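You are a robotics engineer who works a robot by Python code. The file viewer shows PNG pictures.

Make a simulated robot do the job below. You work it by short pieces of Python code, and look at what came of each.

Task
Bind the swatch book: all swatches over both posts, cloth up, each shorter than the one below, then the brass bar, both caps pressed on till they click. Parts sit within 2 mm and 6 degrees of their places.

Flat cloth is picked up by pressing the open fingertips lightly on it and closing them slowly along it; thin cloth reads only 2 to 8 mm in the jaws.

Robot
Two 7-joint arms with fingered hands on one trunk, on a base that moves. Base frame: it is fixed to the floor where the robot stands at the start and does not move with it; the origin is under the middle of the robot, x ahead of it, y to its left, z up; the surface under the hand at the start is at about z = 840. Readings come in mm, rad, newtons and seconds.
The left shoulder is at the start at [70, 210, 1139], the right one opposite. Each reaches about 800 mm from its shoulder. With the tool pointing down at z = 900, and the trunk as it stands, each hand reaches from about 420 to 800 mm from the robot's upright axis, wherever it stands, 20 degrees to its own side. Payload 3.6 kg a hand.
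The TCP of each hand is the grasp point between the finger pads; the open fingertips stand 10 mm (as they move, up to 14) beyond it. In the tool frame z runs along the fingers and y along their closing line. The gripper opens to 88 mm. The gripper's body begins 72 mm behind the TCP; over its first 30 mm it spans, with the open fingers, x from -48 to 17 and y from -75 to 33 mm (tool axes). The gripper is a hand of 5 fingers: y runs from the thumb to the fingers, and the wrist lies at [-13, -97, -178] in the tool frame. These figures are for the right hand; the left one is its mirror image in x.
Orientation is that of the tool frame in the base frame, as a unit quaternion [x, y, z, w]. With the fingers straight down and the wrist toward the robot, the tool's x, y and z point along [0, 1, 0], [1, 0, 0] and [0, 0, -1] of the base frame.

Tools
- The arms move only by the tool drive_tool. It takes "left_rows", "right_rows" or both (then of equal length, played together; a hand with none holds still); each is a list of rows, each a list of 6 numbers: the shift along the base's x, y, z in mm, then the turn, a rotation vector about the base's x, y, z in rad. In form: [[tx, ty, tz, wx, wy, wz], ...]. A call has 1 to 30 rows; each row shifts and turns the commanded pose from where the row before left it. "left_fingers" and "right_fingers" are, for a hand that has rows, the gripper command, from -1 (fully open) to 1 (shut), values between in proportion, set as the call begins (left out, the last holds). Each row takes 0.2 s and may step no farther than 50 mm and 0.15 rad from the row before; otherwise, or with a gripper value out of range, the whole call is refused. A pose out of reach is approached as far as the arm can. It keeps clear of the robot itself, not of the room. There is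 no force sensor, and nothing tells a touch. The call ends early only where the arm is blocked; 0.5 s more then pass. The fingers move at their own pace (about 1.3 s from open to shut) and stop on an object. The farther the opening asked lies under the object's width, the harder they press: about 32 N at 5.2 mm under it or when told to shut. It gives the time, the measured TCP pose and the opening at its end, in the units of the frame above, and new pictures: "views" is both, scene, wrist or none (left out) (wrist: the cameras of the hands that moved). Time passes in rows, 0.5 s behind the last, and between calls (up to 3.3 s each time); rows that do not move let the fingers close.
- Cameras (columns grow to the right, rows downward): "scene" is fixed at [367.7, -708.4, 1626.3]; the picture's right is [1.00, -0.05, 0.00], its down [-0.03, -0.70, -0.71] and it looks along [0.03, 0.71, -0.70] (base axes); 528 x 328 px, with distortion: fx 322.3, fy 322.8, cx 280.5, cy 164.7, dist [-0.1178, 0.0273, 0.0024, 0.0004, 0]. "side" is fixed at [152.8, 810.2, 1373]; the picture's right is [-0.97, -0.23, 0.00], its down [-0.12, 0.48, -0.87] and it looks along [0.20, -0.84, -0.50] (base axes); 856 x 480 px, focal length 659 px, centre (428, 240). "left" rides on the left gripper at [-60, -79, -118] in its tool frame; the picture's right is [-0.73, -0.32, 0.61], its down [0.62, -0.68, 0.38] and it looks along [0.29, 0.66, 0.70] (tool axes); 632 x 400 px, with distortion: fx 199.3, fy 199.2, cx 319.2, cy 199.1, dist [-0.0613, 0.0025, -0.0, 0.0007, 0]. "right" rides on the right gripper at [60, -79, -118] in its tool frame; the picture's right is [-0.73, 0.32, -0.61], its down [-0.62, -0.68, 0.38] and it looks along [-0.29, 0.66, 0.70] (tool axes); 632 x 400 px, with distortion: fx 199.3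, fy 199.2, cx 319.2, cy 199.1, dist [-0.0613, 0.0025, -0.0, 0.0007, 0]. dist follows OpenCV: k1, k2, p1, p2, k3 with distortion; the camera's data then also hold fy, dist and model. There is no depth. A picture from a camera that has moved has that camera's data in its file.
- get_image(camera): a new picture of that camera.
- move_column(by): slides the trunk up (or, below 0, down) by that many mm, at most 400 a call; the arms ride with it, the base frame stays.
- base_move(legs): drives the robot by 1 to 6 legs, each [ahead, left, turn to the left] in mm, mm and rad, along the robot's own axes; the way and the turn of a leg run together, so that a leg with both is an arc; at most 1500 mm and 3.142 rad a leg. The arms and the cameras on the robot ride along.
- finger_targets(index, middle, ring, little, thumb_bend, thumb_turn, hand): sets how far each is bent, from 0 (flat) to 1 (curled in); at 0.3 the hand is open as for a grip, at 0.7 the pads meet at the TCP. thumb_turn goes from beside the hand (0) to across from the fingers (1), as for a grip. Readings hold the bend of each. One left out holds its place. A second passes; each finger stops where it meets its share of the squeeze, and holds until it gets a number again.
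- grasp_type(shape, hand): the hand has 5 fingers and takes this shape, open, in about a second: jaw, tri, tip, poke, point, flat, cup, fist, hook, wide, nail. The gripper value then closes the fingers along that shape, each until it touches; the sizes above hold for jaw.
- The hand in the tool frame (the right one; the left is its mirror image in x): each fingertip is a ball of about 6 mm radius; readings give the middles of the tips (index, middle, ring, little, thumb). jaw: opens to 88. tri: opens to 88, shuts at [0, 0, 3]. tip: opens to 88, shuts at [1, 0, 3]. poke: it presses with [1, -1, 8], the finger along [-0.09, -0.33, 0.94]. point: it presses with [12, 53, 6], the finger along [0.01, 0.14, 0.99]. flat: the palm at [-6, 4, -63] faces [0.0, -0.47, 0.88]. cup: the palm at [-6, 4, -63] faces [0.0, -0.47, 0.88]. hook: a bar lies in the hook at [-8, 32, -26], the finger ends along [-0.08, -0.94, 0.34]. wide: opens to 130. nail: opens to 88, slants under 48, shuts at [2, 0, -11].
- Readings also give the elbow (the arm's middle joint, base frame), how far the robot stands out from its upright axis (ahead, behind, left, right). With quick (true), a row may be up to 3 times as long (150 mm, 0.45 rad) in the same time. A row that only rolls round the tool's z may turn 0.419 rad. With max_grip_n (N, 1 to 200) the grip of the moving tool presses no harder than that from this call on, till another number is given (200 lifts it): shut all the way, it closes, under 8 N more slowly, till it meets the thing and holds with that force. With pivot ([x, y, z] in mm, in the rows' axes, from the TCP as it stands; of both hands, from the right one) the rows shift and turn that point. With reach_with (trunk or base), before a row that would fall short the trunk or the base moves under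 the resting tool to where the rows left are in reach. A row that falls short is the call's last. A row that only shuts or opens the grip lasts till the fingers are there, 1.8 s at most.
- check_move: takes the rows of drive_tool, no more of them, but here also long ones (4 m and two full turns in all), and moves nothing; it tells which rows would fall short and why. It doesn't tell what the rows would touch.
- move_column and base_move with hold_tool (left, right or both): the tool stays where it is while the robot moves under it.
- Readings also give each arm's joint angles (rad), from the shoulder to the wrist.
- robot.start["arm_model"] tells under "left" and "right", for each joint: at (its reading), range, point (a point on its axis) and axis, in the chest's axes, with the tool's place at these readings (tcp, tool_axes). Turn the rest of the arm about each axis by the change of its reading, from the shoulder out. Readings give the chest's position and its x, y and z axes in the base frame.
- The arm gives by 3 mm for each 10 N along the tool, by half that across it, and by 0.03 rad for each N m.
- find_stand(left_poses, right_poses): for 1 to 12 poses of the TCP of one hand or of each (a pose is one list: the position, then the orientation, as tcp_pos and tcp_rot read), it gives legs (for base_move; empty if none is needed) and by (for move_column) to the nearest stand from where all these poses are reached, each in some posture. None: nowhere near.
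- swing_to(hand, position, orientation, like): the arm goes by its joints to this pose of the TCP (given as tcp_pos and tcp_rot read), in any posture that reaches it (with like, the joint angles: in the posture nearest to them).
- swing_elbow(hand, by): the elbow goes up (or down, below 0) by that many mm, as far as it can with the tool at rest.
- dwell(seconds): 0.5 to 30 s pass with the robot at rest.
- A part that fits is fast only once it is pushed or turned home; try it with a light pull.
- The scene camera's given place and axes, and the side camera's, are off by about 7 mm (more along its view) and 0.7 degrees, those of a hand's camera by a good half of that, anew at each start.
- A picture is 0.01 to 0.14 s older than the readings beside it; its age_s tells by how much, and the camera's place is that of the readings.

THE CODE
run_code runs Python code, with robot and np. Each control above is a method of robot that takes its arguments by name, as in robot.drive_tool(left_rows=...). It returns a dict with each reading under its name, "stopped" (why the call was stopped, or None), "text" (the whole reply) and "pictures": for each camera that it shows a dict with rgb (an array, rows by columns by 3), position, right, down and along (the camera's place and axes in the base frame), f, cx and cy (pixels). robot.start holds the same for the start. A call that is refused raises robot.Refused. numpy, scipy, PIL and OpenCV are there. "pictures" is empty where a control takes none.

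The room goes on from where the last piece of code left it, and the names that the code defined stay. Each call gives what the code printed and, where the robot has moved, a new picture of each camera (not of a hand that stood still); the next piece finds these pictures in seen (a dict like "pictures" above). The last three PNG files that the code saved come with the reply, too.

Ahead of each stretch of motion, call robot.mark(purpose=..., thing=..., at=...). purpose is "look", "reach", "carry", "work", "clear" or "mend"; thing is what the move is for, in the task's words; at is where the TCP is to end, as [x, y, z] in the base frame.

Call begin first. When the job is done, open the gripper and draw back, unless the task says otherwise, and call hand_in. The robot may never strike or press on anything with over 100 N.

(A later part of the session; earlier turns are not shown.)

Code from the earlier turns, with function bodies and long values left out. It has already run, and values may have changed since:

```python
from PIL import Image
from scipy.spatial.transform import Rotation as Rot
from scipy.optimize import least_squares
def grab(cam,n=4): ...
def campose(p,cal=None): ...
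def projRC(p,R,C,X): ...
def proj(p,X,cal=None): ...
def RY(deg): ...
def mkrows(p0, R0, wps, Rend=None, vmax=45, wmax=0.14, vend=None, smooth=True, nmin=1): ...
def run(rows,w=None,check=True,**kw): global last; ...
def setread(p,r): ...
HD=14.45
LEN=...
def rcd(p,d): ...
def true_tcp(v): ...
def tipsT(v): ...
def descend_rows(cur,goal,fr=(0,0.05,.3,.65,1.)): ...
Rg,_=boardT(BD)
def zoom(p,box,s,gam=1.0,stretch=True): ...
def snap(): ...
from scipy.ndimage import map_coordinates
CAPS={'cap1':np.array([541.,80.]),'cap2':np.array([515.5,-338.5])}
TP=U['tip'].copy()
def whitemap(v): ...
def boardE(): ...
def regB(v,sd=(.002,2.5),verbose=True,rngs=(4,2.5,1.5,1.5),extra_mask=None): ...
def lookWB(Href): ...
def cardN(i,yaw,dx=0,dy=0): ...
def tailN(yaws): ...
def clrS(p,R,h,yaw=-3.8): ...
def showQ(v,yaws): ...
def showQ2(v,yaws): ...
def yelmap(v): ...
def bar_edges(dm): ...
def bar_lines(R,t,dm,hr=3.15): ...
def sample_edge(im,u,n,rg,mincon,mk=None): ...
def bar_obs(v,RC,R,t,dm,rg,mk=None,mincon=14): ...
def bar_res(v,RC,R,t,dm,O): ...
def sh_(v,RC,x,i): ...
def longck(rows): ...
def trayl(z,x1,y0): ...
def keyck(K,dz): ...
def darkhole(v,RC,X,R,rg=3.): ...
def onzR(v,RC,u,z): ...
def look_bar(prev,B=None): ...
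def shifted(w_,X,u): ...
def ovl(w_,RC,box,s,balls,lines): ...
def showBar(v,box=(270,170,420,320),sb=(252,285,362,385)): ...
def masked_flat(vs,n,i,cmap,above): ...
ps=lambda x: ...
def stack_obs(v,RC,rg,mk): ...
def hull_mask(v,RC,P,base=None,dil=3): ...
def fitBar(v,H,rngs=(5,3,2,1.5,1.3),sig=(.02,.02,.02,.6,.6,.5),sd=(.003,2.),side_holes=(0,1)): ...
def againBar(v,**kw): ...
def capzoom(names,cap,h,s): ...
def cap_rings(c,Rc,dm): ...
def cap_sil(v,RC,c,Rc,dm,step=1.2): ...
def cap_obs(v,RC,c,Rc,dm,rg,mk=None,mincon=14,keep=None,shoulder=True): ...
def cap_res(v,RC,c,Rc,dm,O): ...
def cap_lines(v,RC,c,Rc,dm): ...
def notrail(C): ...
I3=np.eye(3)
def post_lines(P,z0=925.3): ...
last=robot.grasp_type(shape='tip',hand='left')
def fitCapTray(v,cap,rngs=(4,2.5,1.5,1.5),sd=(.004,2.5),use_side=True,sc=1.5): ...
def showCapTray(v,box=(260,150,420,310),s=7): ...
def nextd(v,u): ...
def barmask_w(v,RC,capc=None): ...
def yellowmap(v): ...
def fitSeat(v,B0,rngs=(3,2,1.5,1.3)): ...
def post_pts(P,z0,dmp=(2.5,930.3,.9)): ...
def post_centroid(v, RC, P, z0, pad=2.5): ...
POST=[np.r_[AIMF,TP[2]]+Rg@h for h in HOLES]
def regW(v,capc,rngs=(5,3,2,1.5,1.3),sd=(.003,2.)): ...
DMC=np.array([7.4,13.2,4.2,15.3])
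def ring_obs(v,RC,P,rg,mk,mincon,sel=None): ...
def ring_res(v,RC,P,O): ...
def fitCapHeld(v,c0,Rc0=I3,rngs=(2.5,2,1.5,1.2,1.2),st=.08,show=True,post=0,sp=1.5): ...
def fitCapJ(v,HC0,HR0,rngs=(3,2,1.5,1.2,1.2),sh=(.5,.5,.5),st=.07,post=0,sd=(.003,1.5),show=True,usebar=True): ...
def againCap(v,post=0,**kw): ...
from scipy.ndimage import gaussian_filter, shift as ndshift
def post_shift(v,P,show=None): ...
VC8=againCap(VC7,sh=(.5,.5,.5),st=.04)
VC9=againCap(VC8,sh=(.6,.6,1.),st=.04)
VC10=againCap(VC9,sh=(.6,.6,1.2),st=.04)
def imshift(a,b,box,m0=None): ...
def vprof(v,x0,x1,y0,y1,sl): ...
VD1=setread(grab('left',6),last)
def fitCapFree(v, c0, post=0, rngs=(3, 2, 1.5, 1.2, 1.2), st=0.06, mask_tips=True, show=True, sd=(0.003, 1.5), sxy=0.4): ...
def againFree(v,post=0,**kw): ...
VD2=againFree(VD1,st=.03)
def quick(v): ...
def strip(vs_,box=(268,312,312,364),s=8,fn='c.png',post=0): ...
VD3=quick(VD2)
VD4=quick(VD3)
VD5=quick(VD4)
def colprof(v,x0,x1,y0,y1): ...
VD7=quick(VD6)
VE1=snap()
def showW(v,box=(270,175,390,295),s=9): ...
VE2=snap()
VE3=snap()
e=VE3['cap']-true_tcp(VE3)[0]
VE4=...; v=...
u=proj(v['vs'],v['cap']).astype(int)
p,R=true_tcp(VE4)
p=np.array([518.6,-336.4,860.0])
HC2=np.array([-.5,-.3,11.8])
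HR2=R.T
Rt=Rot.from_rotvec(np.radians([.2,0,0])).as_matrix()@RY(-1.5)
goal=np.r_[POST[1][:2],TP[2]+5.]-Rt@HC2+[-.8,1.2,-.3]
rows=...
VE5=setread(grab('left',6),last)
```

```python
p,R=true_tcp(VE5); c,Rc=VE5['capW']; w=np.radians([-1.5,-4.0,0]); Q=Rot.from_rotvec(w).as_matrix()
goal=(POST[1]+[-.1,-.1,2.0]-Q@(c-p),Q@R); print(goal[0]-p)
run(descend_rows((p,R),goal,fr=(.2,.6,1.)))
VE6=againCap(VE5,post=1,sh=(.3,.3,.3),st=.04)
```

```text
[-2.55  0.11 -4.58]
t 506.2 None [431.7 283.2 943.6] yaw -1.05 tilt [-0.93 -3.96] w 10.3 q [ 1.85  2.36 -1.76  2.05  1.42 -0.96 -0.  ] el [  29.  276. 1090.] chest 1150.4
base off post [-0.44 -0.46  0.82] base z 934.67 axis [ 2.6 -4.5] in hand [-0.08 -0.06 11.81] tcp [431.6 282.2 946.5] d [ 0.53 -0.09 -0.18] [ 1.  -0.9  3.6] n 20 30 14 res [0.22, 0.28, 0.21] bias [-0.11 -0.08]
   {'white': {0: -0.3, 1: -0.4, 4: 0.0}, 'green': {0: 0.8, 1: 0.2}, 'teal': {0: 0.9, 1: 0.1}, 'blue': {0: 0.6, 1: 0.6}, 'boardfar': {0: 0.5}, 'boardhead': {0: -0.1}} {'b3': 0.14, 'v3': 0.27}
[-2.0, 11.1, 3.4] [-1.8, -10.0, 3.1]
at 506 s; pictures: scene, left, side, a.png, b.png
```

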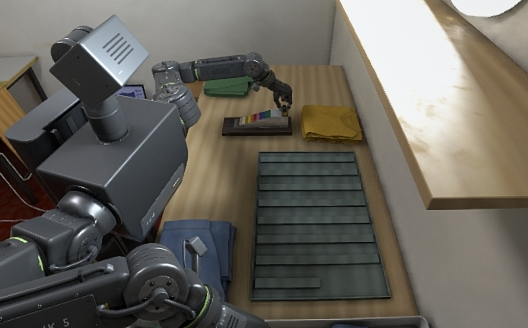

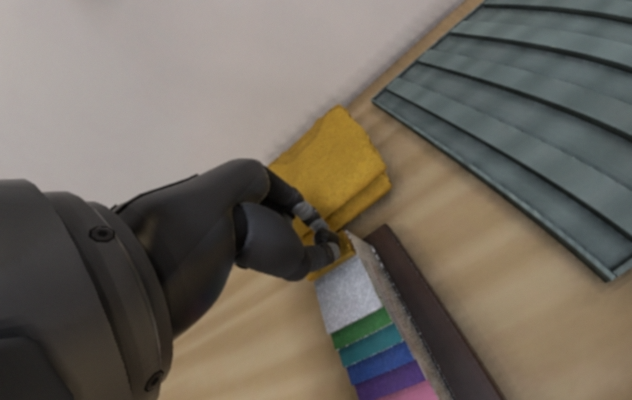

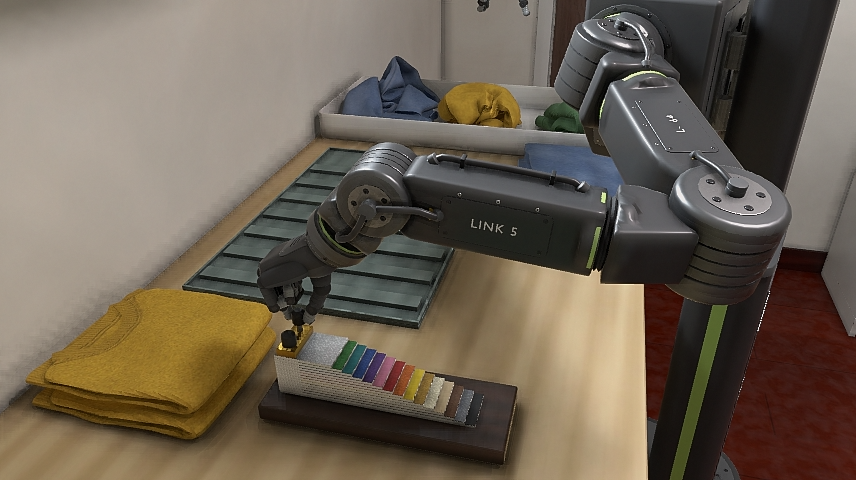

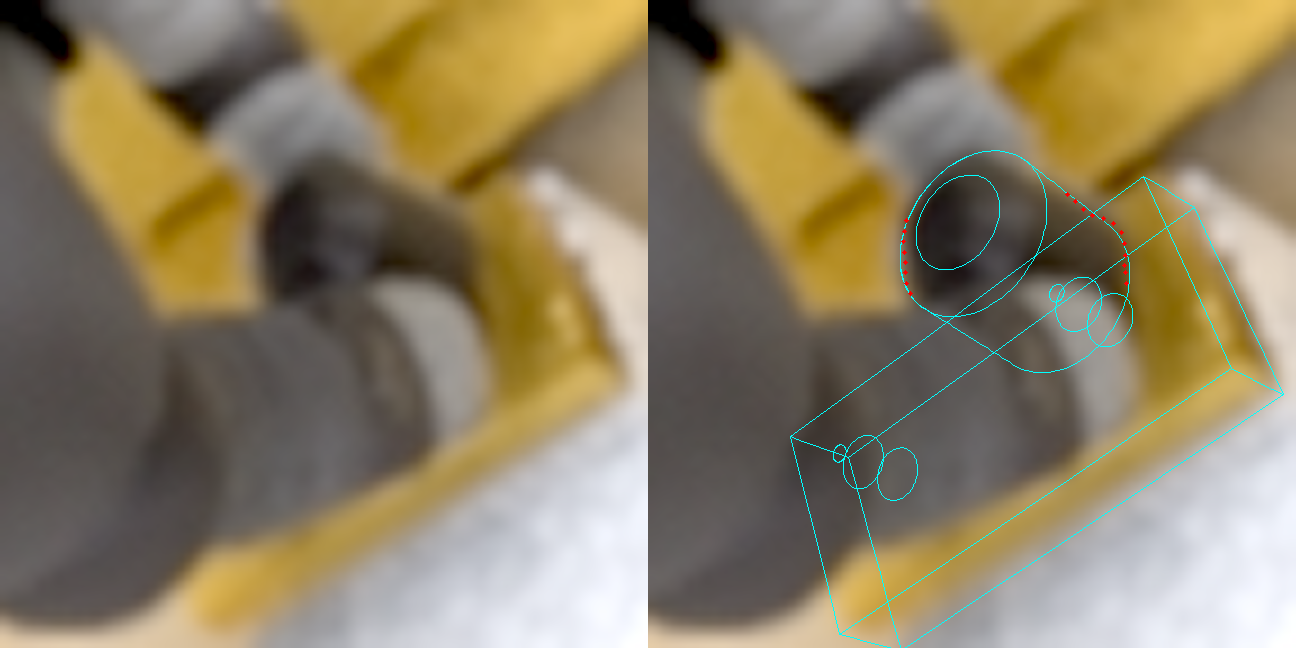

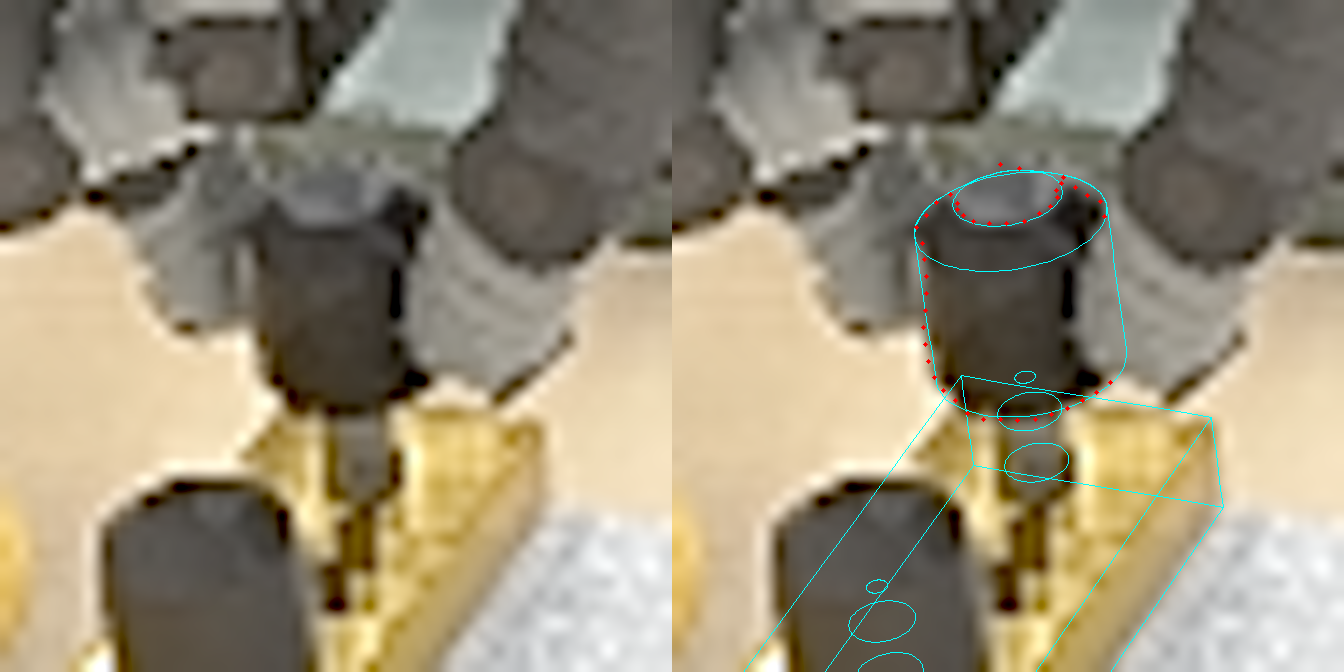

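```python
run([[0.35,0.35,-0.8,0,0,0],[0,0,-2,0,0,0],[0,0,-2.5,0,0,0],[0,0,-2,0,0,0]])
VE7=againCap(VE6,post=1,sh=(.6,.6,.8),st=.04)
```

```text
t 507.7 None [429.9 284.2 938. ] yaw -1.05 tilt [-0.93 -3.96] w 10.2 q [ 1.85  2.36 -1.78  2.05  1.41 -0.94 -0.01] el [  29.  277. 1088.] chest 1150.4
base off post [-1.16  0.43 -5.25] base z 928.60 axis [ 3.2 -4.8] in hand [ 0.51 -0.02 11.66] tcp [430.8 282.5 940.2] d [ 0.43 -0.08 -0.2 ] [ 0.7 -1.6  5.1] n 20 24 18 res [0.19, 0.38, 0.2] bias [-0.24 -0.12]
   {'white': {0: -0.6, 1: -0.3, 4: 0.0}, 'green': {0: 0.6, 1: 0.7}, 'teal': {0: 0.6, 1: 0.6}, 'blue': {0: 0.6, 1: 0.9}, 'boardfar': {0: 0.2}, 'boardhead': {0: -0.3}} {'b3': 0.09, 'v3': 0.43}
[-1.7, 11.9, 4.3] [-1.8, -10.0, 3.1]
at 508 s; pictures: scene, left, side, a.png, b.png
```

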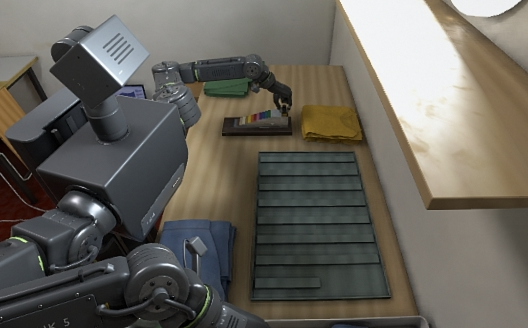

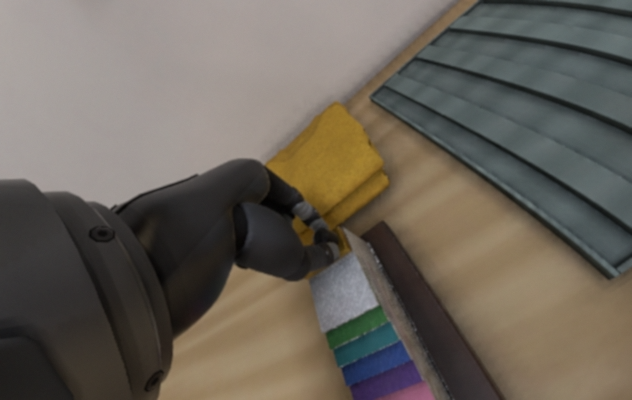

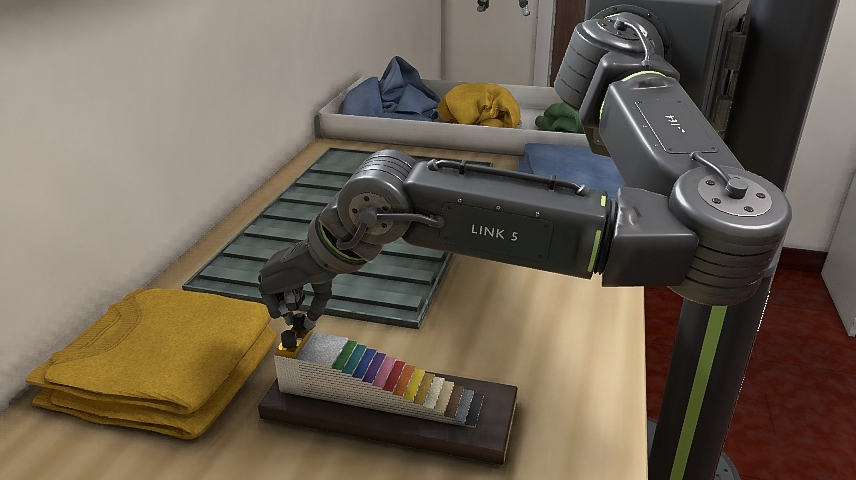

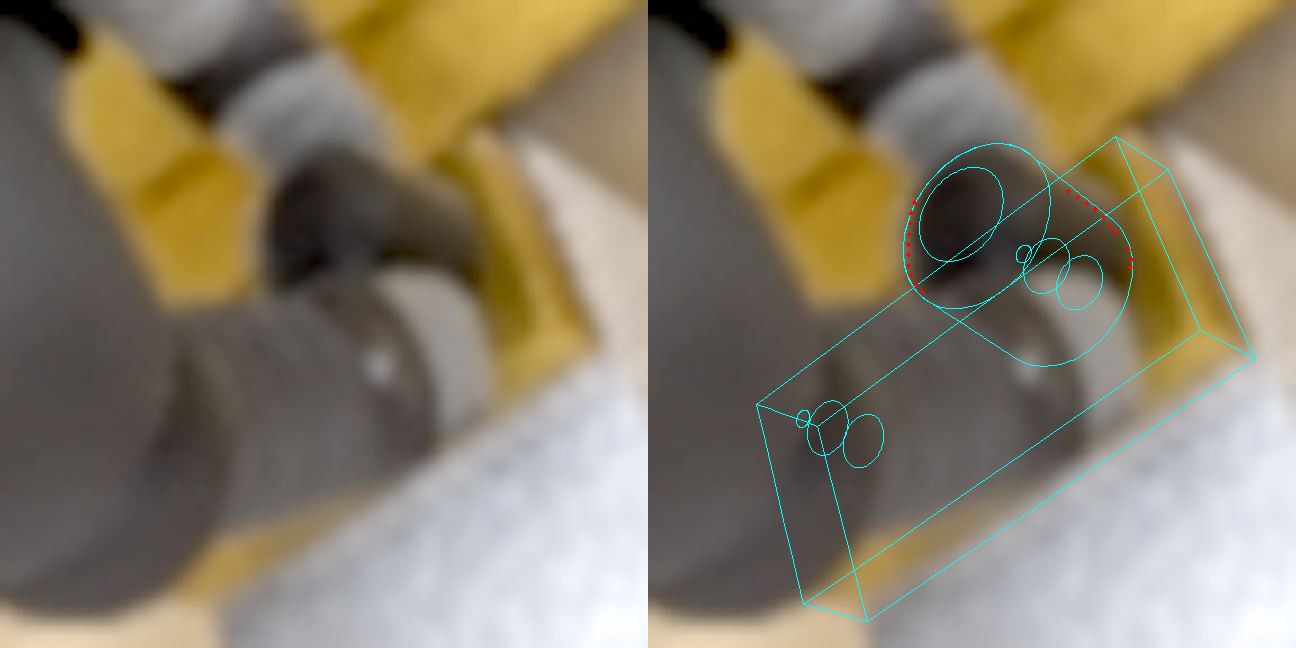

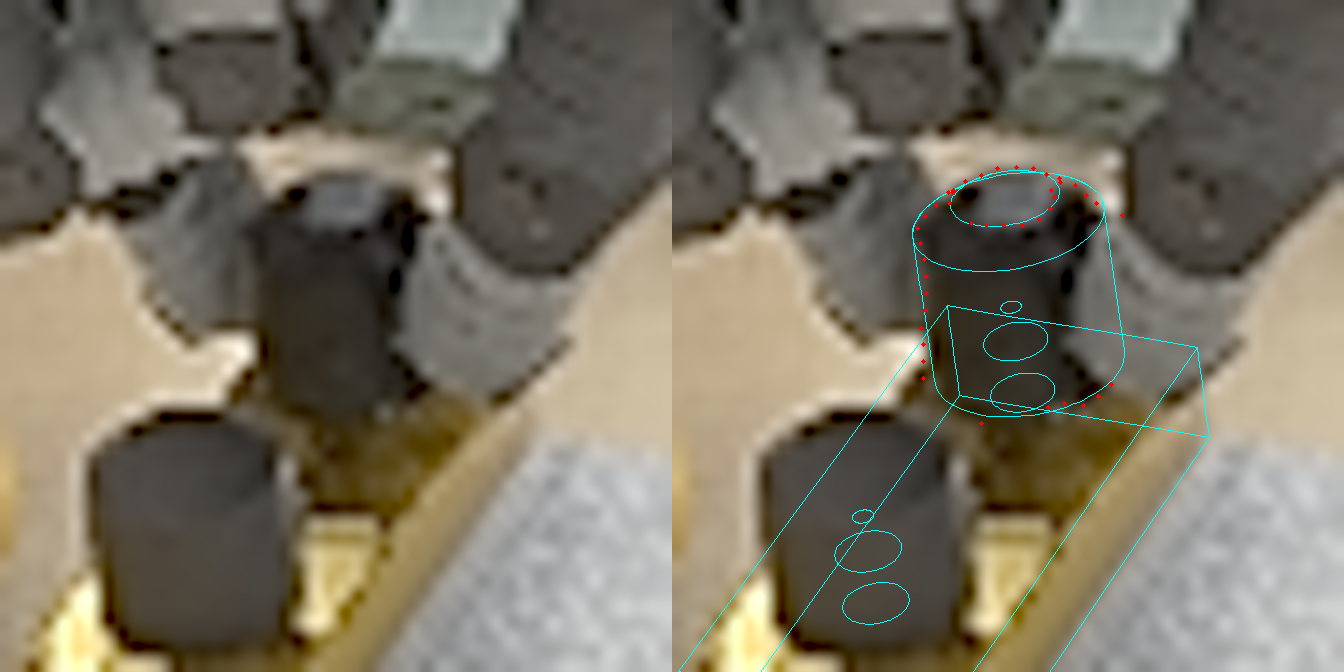

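```python
p,R=true_tcp(VE7); print(p)
robot.mark(purpose='work',thing='cap',at=[434,282,954])
g=(np.array([POST[1][0]+.6,POST[1][1]+.1,954.]),RY(-1.5)); w=Rot.from_matrix(g[1]@R.T).as_rotvec(); d=g[0]-p
rows=[[0.5,0,-1.3,0,0,0],[0,0,0,0,0,0]]+[list(np.r_[(d[0]-.5)*f,d[1]*f,(d[2]+1.3)*h,w*f]) for f,h in ((.25,.25),(.45,.45),(.3,.3))]
run(rows,w=23)
VE8=quick(VE7); fitCapFree(VE8,np.r_[POST[1][:2],926.8],post=1)
```

```text
[430.85 282.54 940.24]
t 510.0 None [432.5 282.5 949.6] yaw -1.05 tilt [-0.49  0.  ] w 21.7 q [ 1.82  2.3  -1.71  2.04  1.43 -1.04  0.04] el [  45.  285. 1099.] chest 1149.0
[-1.1, 18.4, 3.8] [0.4, -18.0, 2.3]
base off post [ 0.32  0.45 -7.54] base z 926.31 axis [-3.  -2.1] tcp [433.6 280.4 953.1] tilt [-0.1 -0.1] n 33 30 res [0.18, 0.16] bias [-0.41  0.18]
tips-post [[19.1, -3.7, 949.3], [-17.2, -1.2, 950.7]]
at 510 s; pictures: scene, left, side, a.png, b.png
```

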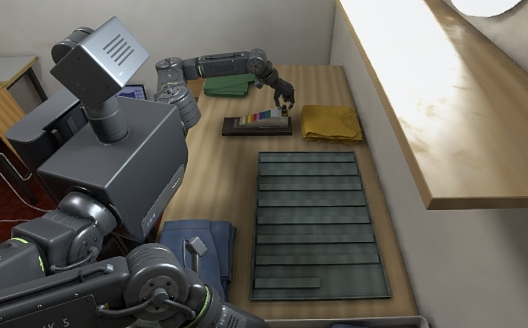

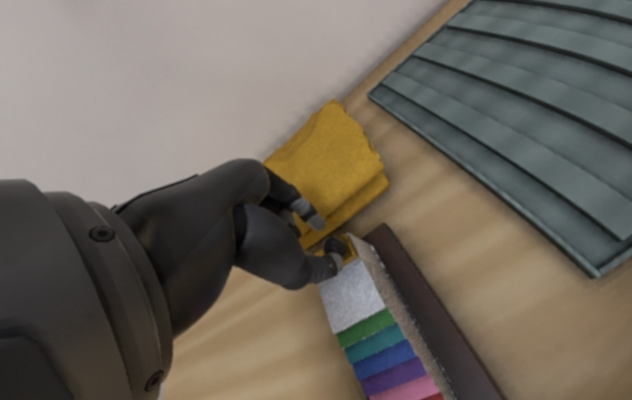

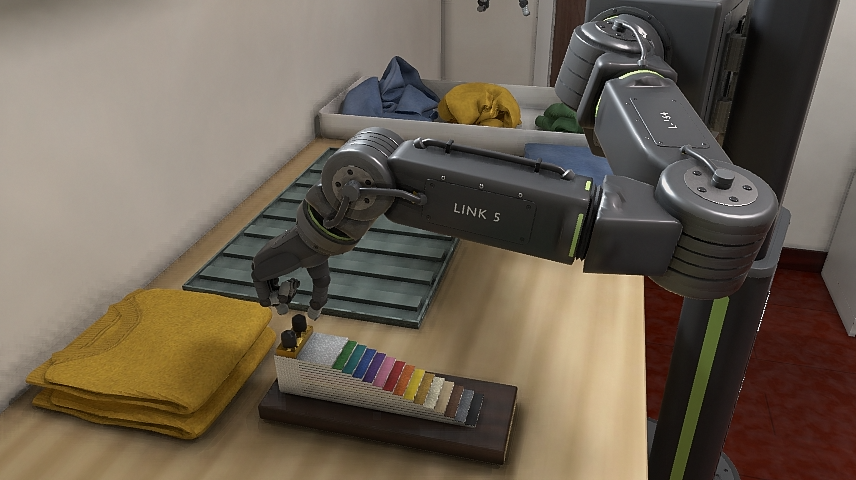

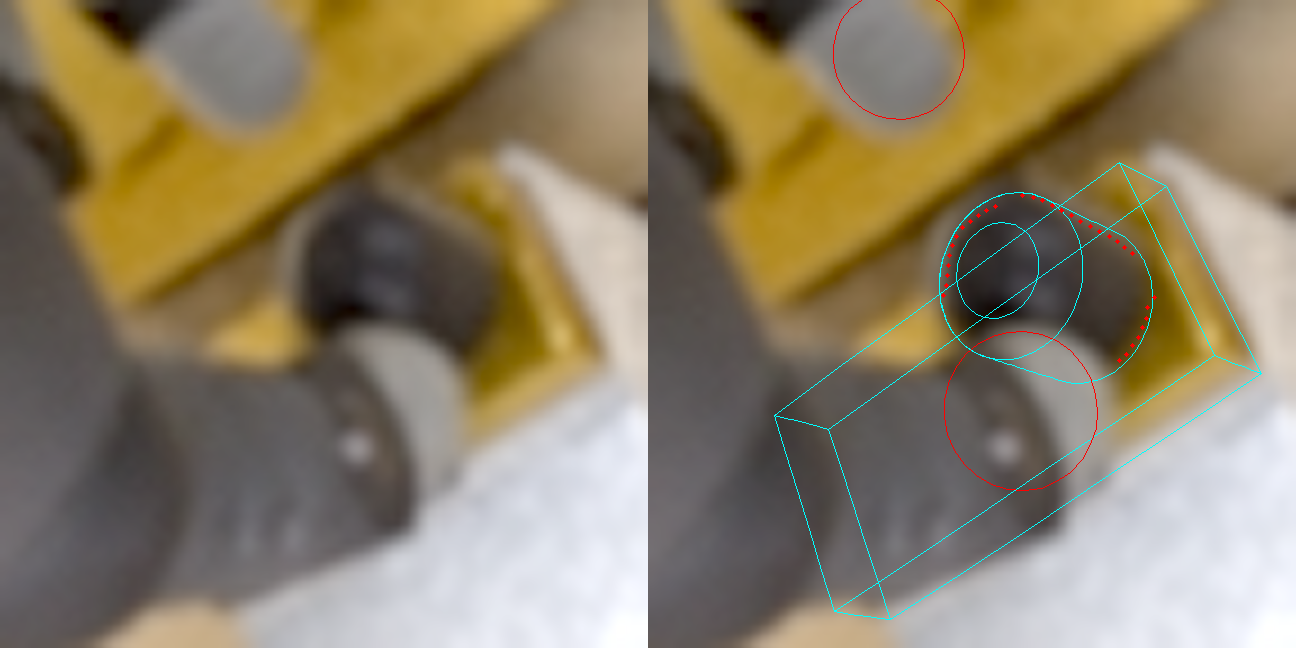

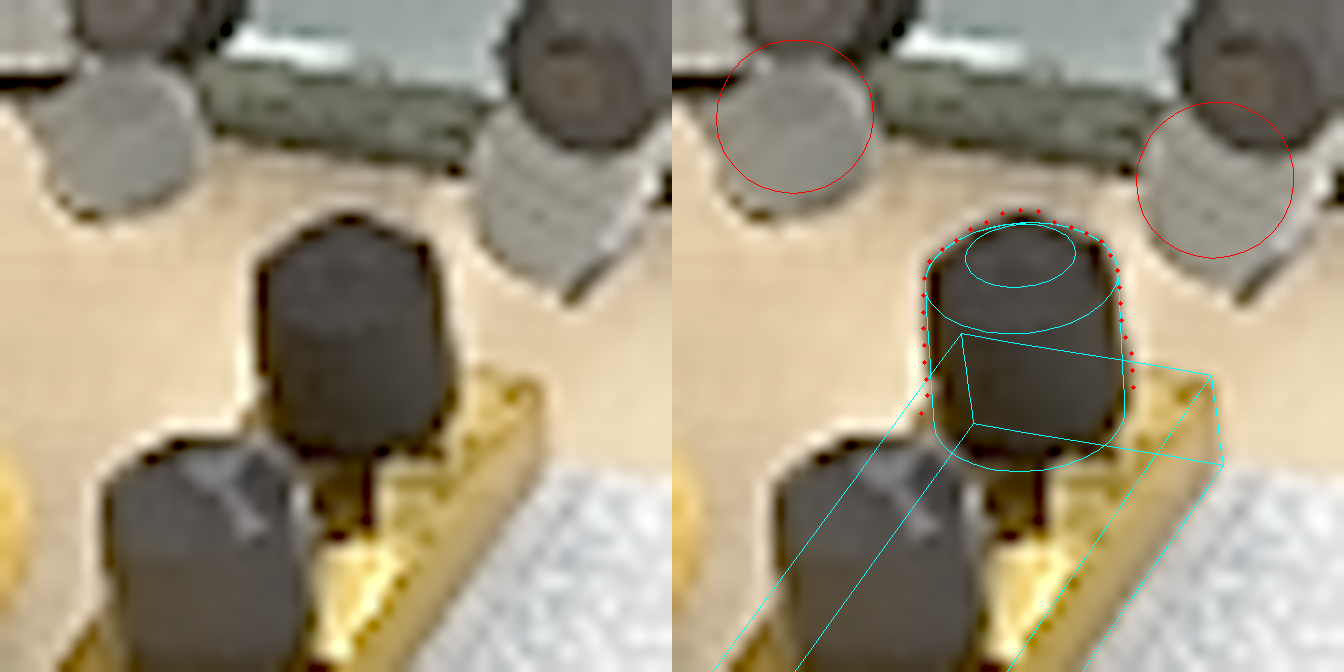

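```python
run([[0.1,1.6,0,0,0,0],[0,0,0,0,0,0]],w=2,max_grip_n=20)
VE9=quick(VE8); fitCapFree(VE9,np.r_[POST[1][:2],927.],post=1,st=.03,rngs=(2,1.5,1.2,1.2))
Image.fromarray(np.hstack([zoom(VD2,(305,215,375,285),9,.6),zoom(VE9,(305,215,375,285),9,.6)])).save('c.png')
```

```text
t 510.9 None [432.5 284.4 949.7] yaw -1.05 tilt [-0.49  0.  ] w 4.0 q [ 1.82  2.3  -1.71  2.03  1.43 -1.04  0.03] el [  45.  285. 1099.] chest 1149.0
[-0.8, 7.0, 2.8] [-0.4, -8.1, 2.1]
base off post [-0.1  -0.03 -6.93] base z 926.92 axis [0.  0.4] tcp [433.5 283.  952.9] tilt [-0.2 -0.1] n 26 19 res [0.2, 0.16] bias [-0.29  0.1 ]
tips-post [[7.6, -0.5, 950.1], [-7.4, 0.3, 950.8]]
at 511 s; pictures: scene, left, side, a.png, b.png, c.png
```

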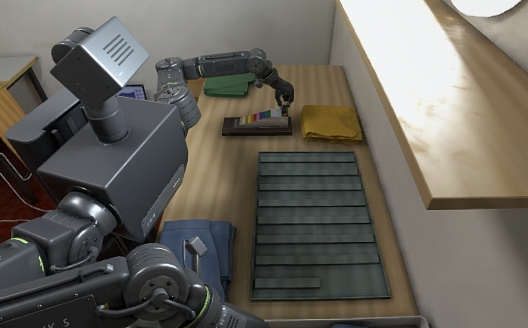

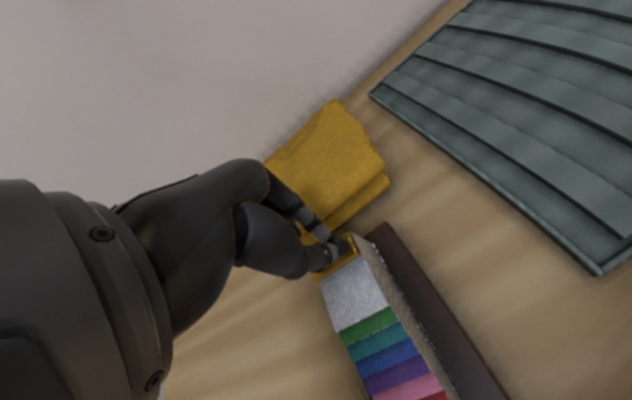

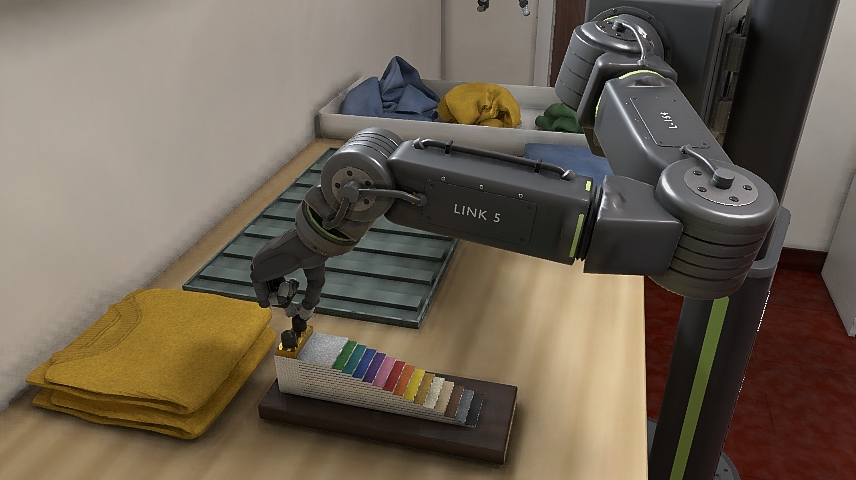

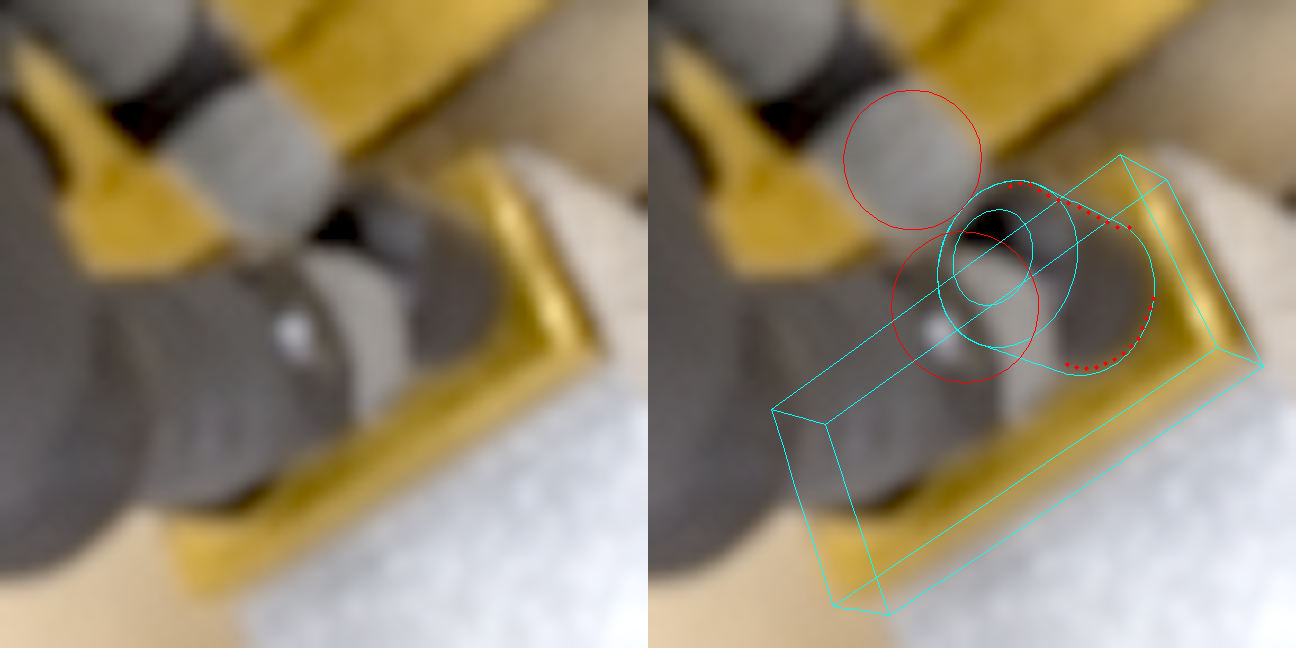

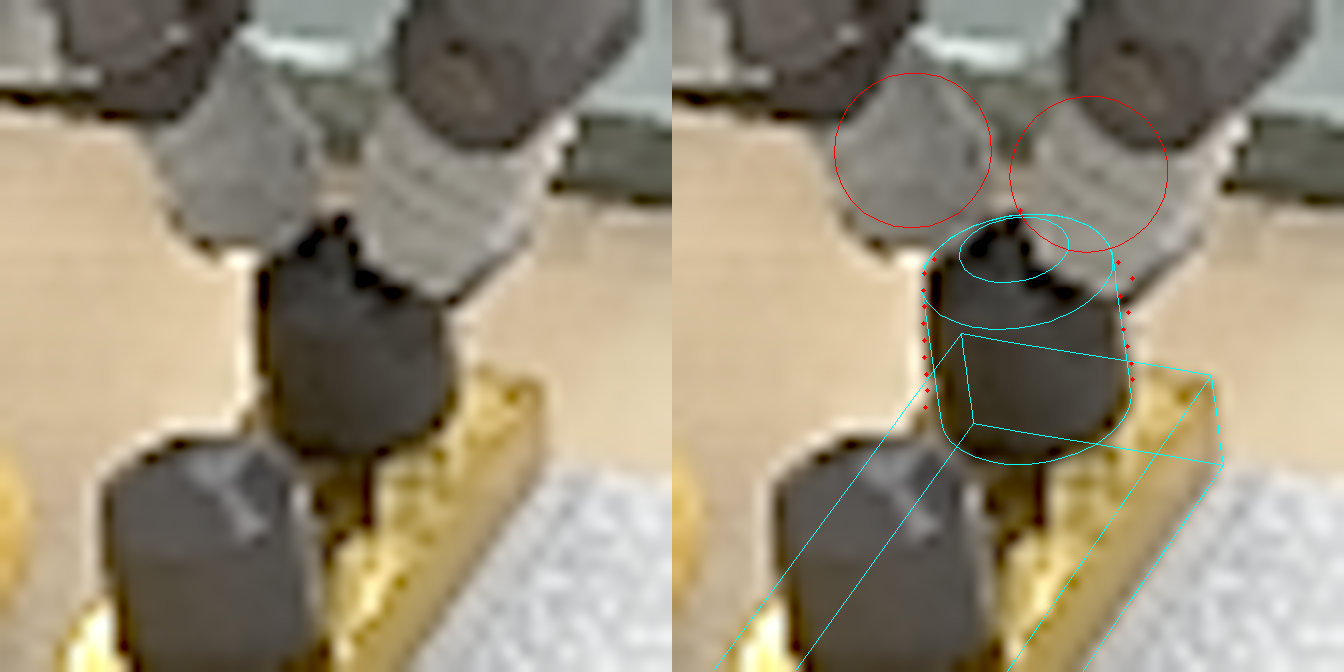

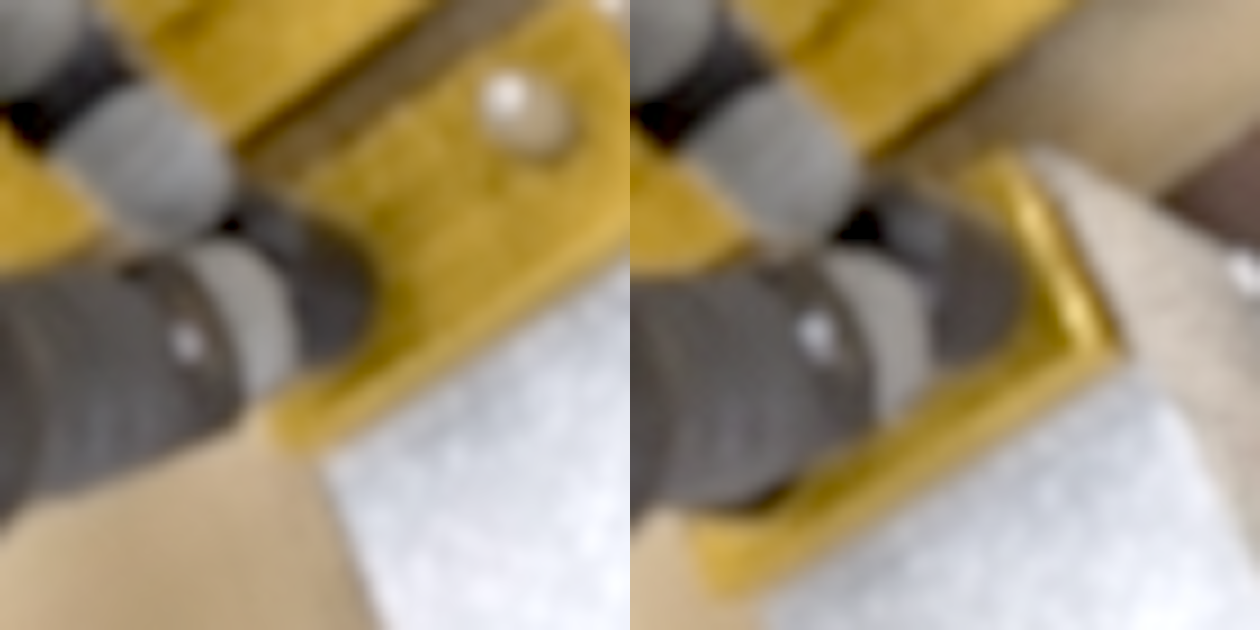

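```python
robot.mark(purpose='work',thing='cap',at=[434,282,946])
run([[0.7,-0.9,-1,0,0,0],[0,0,-3,0,0,0],[0,0,-3.5,0,0,0],[0,0,-3.5,0,0,0],[0,0,-3,0,0,0]])
VE10=quick(VE9); strip([VE8,VE9,VE10],box=(278,298,322,350),s=10,post=1)
for nm,v in (('VE8',VE8),('VE9',VE9),('VE10',VE10)): print(nm,'top',colprof(v,298,301,311,321),'bottom',colprof(v,301,304,327,336))
```

```text
t 512.5 None [432.5 282.2 944.1] yaw -1.05 tilt [-0.25 -0.56] w 3.6 q [ 1.82  2.3  -1.74  2.03  1.42 -1.01  0.03] el [  45.  285. 1099.] chest 1148.6
[-0.4, 8.3, 3.3] [1.0, -8.7, 1.9]
VE8 top [82, 76, 94, 21, 20, 25, 27, 22, 23, 24] bottom [19, 17, 16, 11, 16, 74, 60, 91, 78]
VE9 top [67, 65, 75, 42, 42, 37, 29, 7, 10, 21] bottom [21, 20, 20, 12, 26, 72, 60, 90, 78]
VE10 top [100, 94, 83, 86, 55, 69, 62, 61, 48, 42] bottom [18, 18, 18, 15, 6, 38, 67, 97, 81]
at 512 s; pictures: scene, left, side, c.png
```

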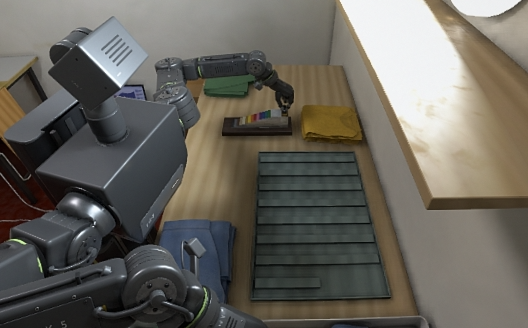

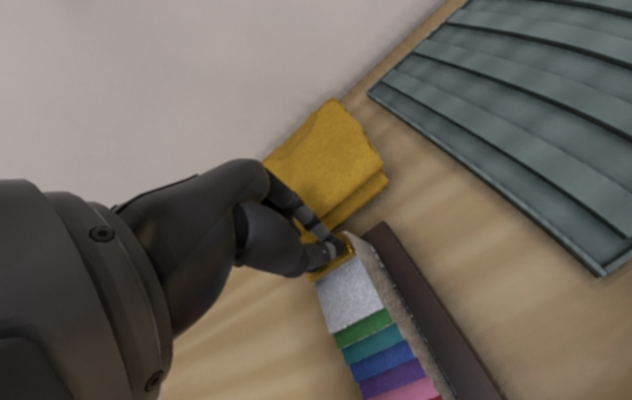

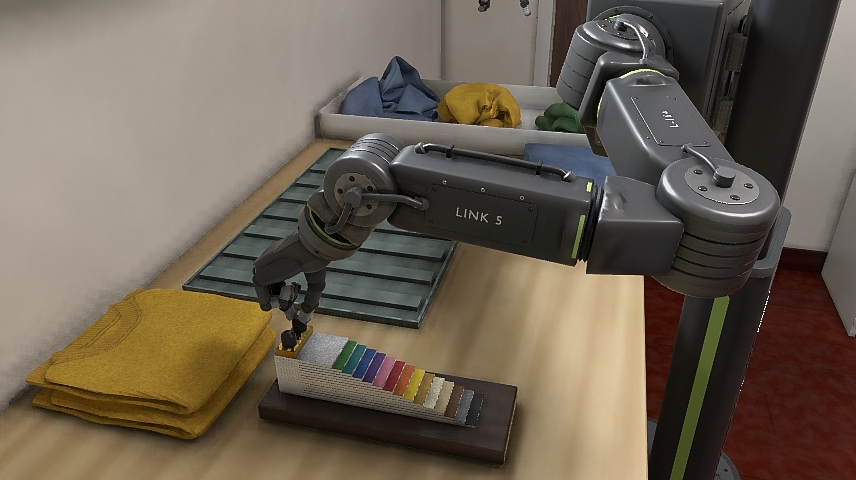

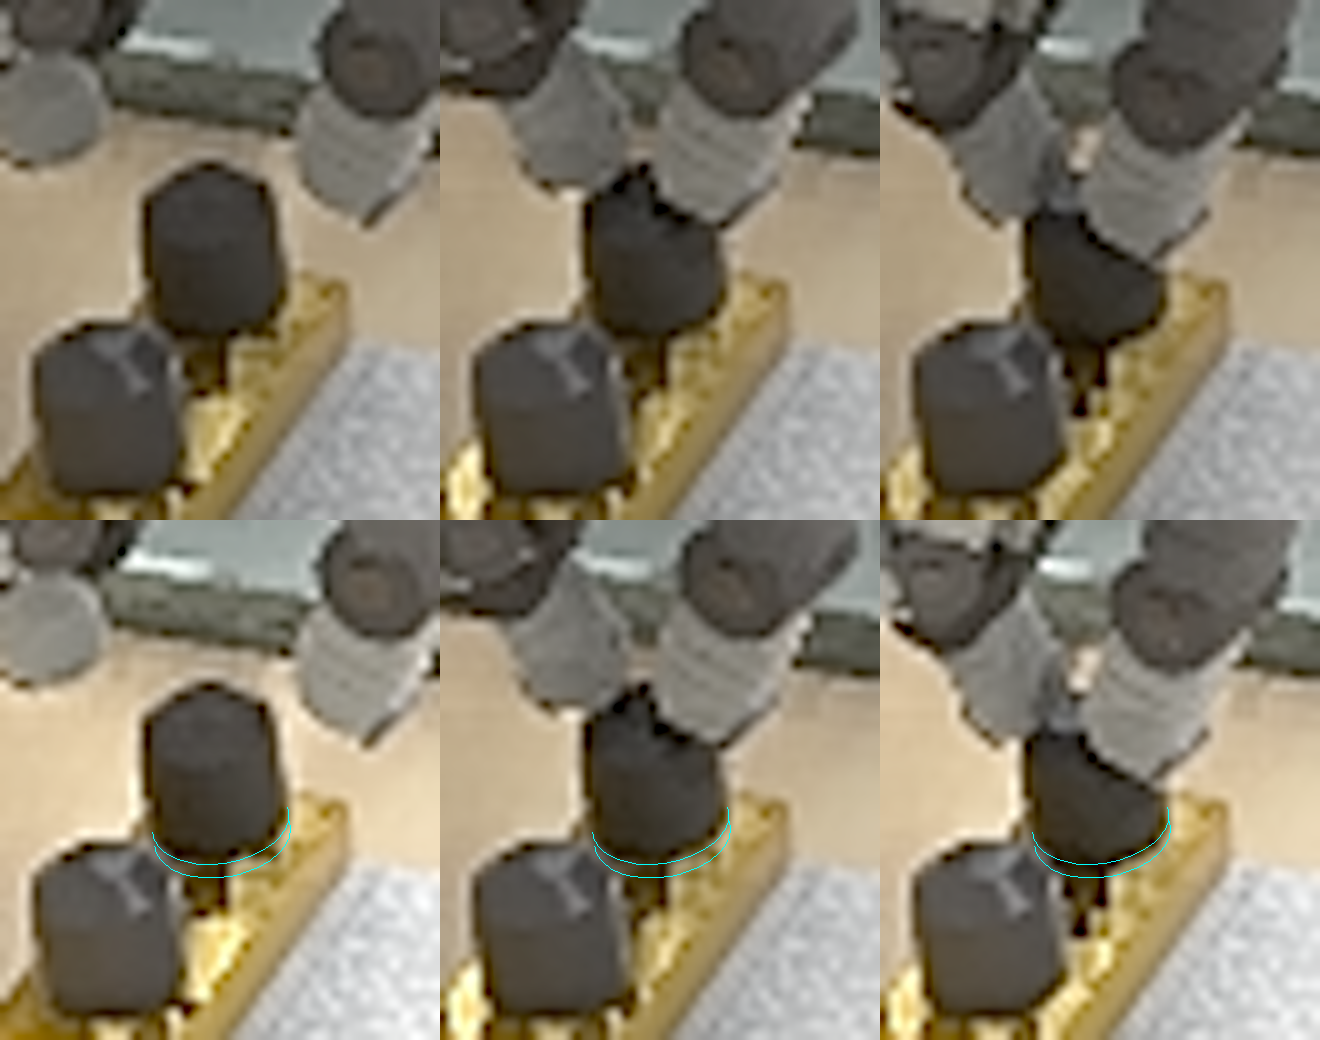

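```python
def relmove(a,b,pts):
    # hand shift between two wrist views, from patches on the static scene
    RCa=rcd(a,a['d']); A=gaussian_filter(a['avg'],(.8,.8,0)); B=gaussian_filter(b['avg'],(.8,.8,0))
    U=projRC(a,*RCa,pts); ok=(U[:,0]>4)&(U[:,0]<627)&(U[:,1]>4)&(U[:,1]<395); X=pts[ok]; U=U[ok]
    S=lambda I,U:np.stack([map_coordinates(I[...,c],[U[:,1],U[:,0]],order=1,mode='nearest') for c in range(3)],1)
    Ia=S(A,U); Ia=Ia/Ia.mean(); x0=b['d'].copy(); sg=np.r_[[.002]*3,[3.]*3]
    def f(x):
        Ib=S(B,projRC(b,*rcd(b,x),X)); Ib=Ib/Ib.mean(); return np.r_[((Ib-Ia)/.08).ravel()*.3,(x-x0)/sg]
    x=least_squares(f,x0,x_scale=sg*.1,loss='soft_l1').x; bb=dict(b); bb['d']=x; return (true_tcp(bb)[0]-true_tcp(a)[0]).round(2),np.degrees(x[:3]-a['d'][:3]).round(2)
g=np.mgrid[-75:-22:1.,-27:27:1.].reshape(2,-1).T
zs=lambda x:np.where(x>HD-LEN['white'],916.25,np.where(x>HD-LEN['green'],912.7,np.where(x>HD-LEN['teal'],909.1,905.6)))
P1=np.c_[g,zs(g[:,0])]@Rg.T+[TP[0],TP[1],0]
g2=np.mgrid[-60:36:1.5,-56:-40:1.].reshape(2,-1).T; P2=np.c_[g2,np.full(len(g2),855.)]@Rg.T+[TP[0],TP[1],0]
PP=np.vstack([P1,P2])
for a,b,nm,cmd in ((VD2,VD3,'cap1 press',-13),(VD2,VD4,'cap1 eased',-3.5),(VD5,VD7,'cap1 pull',3),(VC8,VC9,'pinch1',-6),(VC8,VC10,'pinch2',-10),(VE9,VE10,'cap2 press',-14)):
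    b2=dict(b); b2['d']=nextd(a,b); print(nm,cmd,relmove(a,b2,PP))
```

```text
cap1 press -13 (array([ 1.62, -2.21, -8.39]), array([ 0.79,  1.16, -0.99]))
cap1 eased -3.5 (array([ 2.03,  0.19, -1.69]), array([ 0.38,  0.1 , -0.47]))
cap1 pull 3 (array([0.04, 0.12, 0.9 ]), array([ 0.27, -0.02,  0.07]))
pinch1 -6 (array([ 0.4 , -0.75, -3.07]), array([ 0.27,  0.24, -0.28]))
pinch2 -10 (array([ 0.61, -0.07, -5.35]), array([ 0.01,  0.18, -0.2 ]))
cap2 press -14 (array([-0.01, -2.15, -5.45]), array([ 0.37,  0.02, -0.29]))
at 512 s; pictures: none, as the robot has not moved
```

```python
print(last['t'],last['left_tcp_pos'],last['left_gripper_width'])
robot.mark(purpose='work',thing='cap',at=[434,282,945])
run([[0,0.4,-2,0,0,0],[0,0.4,-2,0,0,0]])
VE11=quick(VE10); strip([VE9,VE10,VE11],box=(278,298,322,350),s=10,post=1)
for nm,v in (('VE9',VE9),('VE10',VE10),('VE11',VE11)): print(nm,'top',colprof(v,298,301,311,321),'bottom',colprof(v,301,304,327,336))
b2=dict(VE11); b2['d']=nextd(VE9,VE11); print(relmove(VE9,b2,PP))
```

```text
512.5 [432.5, 282.2, 944.1] 3.6
t 513.2 None [432.5 281.9 944. ] yaw -1.13 tilt [-0.25 -0.73] w 0.9 q [ 1.82  2.3  -1.74  2.02  1.42 -1.    0.03] el [  45.  285. 1099.] chest 1148.7
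[-0.6, 8.2, 4.2] [0.3, -8.3, 3.2]
VE9 top [67, 65, 75, 42, 42, 37, 29, 7, 10, 21] bottom [21, 20, 20, 12, 26, 72, 60, 90, 78]
VE10 top [100, 94, 83, 86, 55, 69, 62, 61, 48, 42] bottom [18, 18, 18, 15, 6, 38, 67, 97, 81]
VE11 top [96, 92, 94, 92, 51, 63, 57, 66, 49, 43] bottom [16, 17, 18, 14, 6, 38, 67, 97, 81]
(array([ 0.  , -2.47, -5.66]), array([ 0.44,  0.01, -0.28]))
at 513 s; pictures: scene, side, c.png
```

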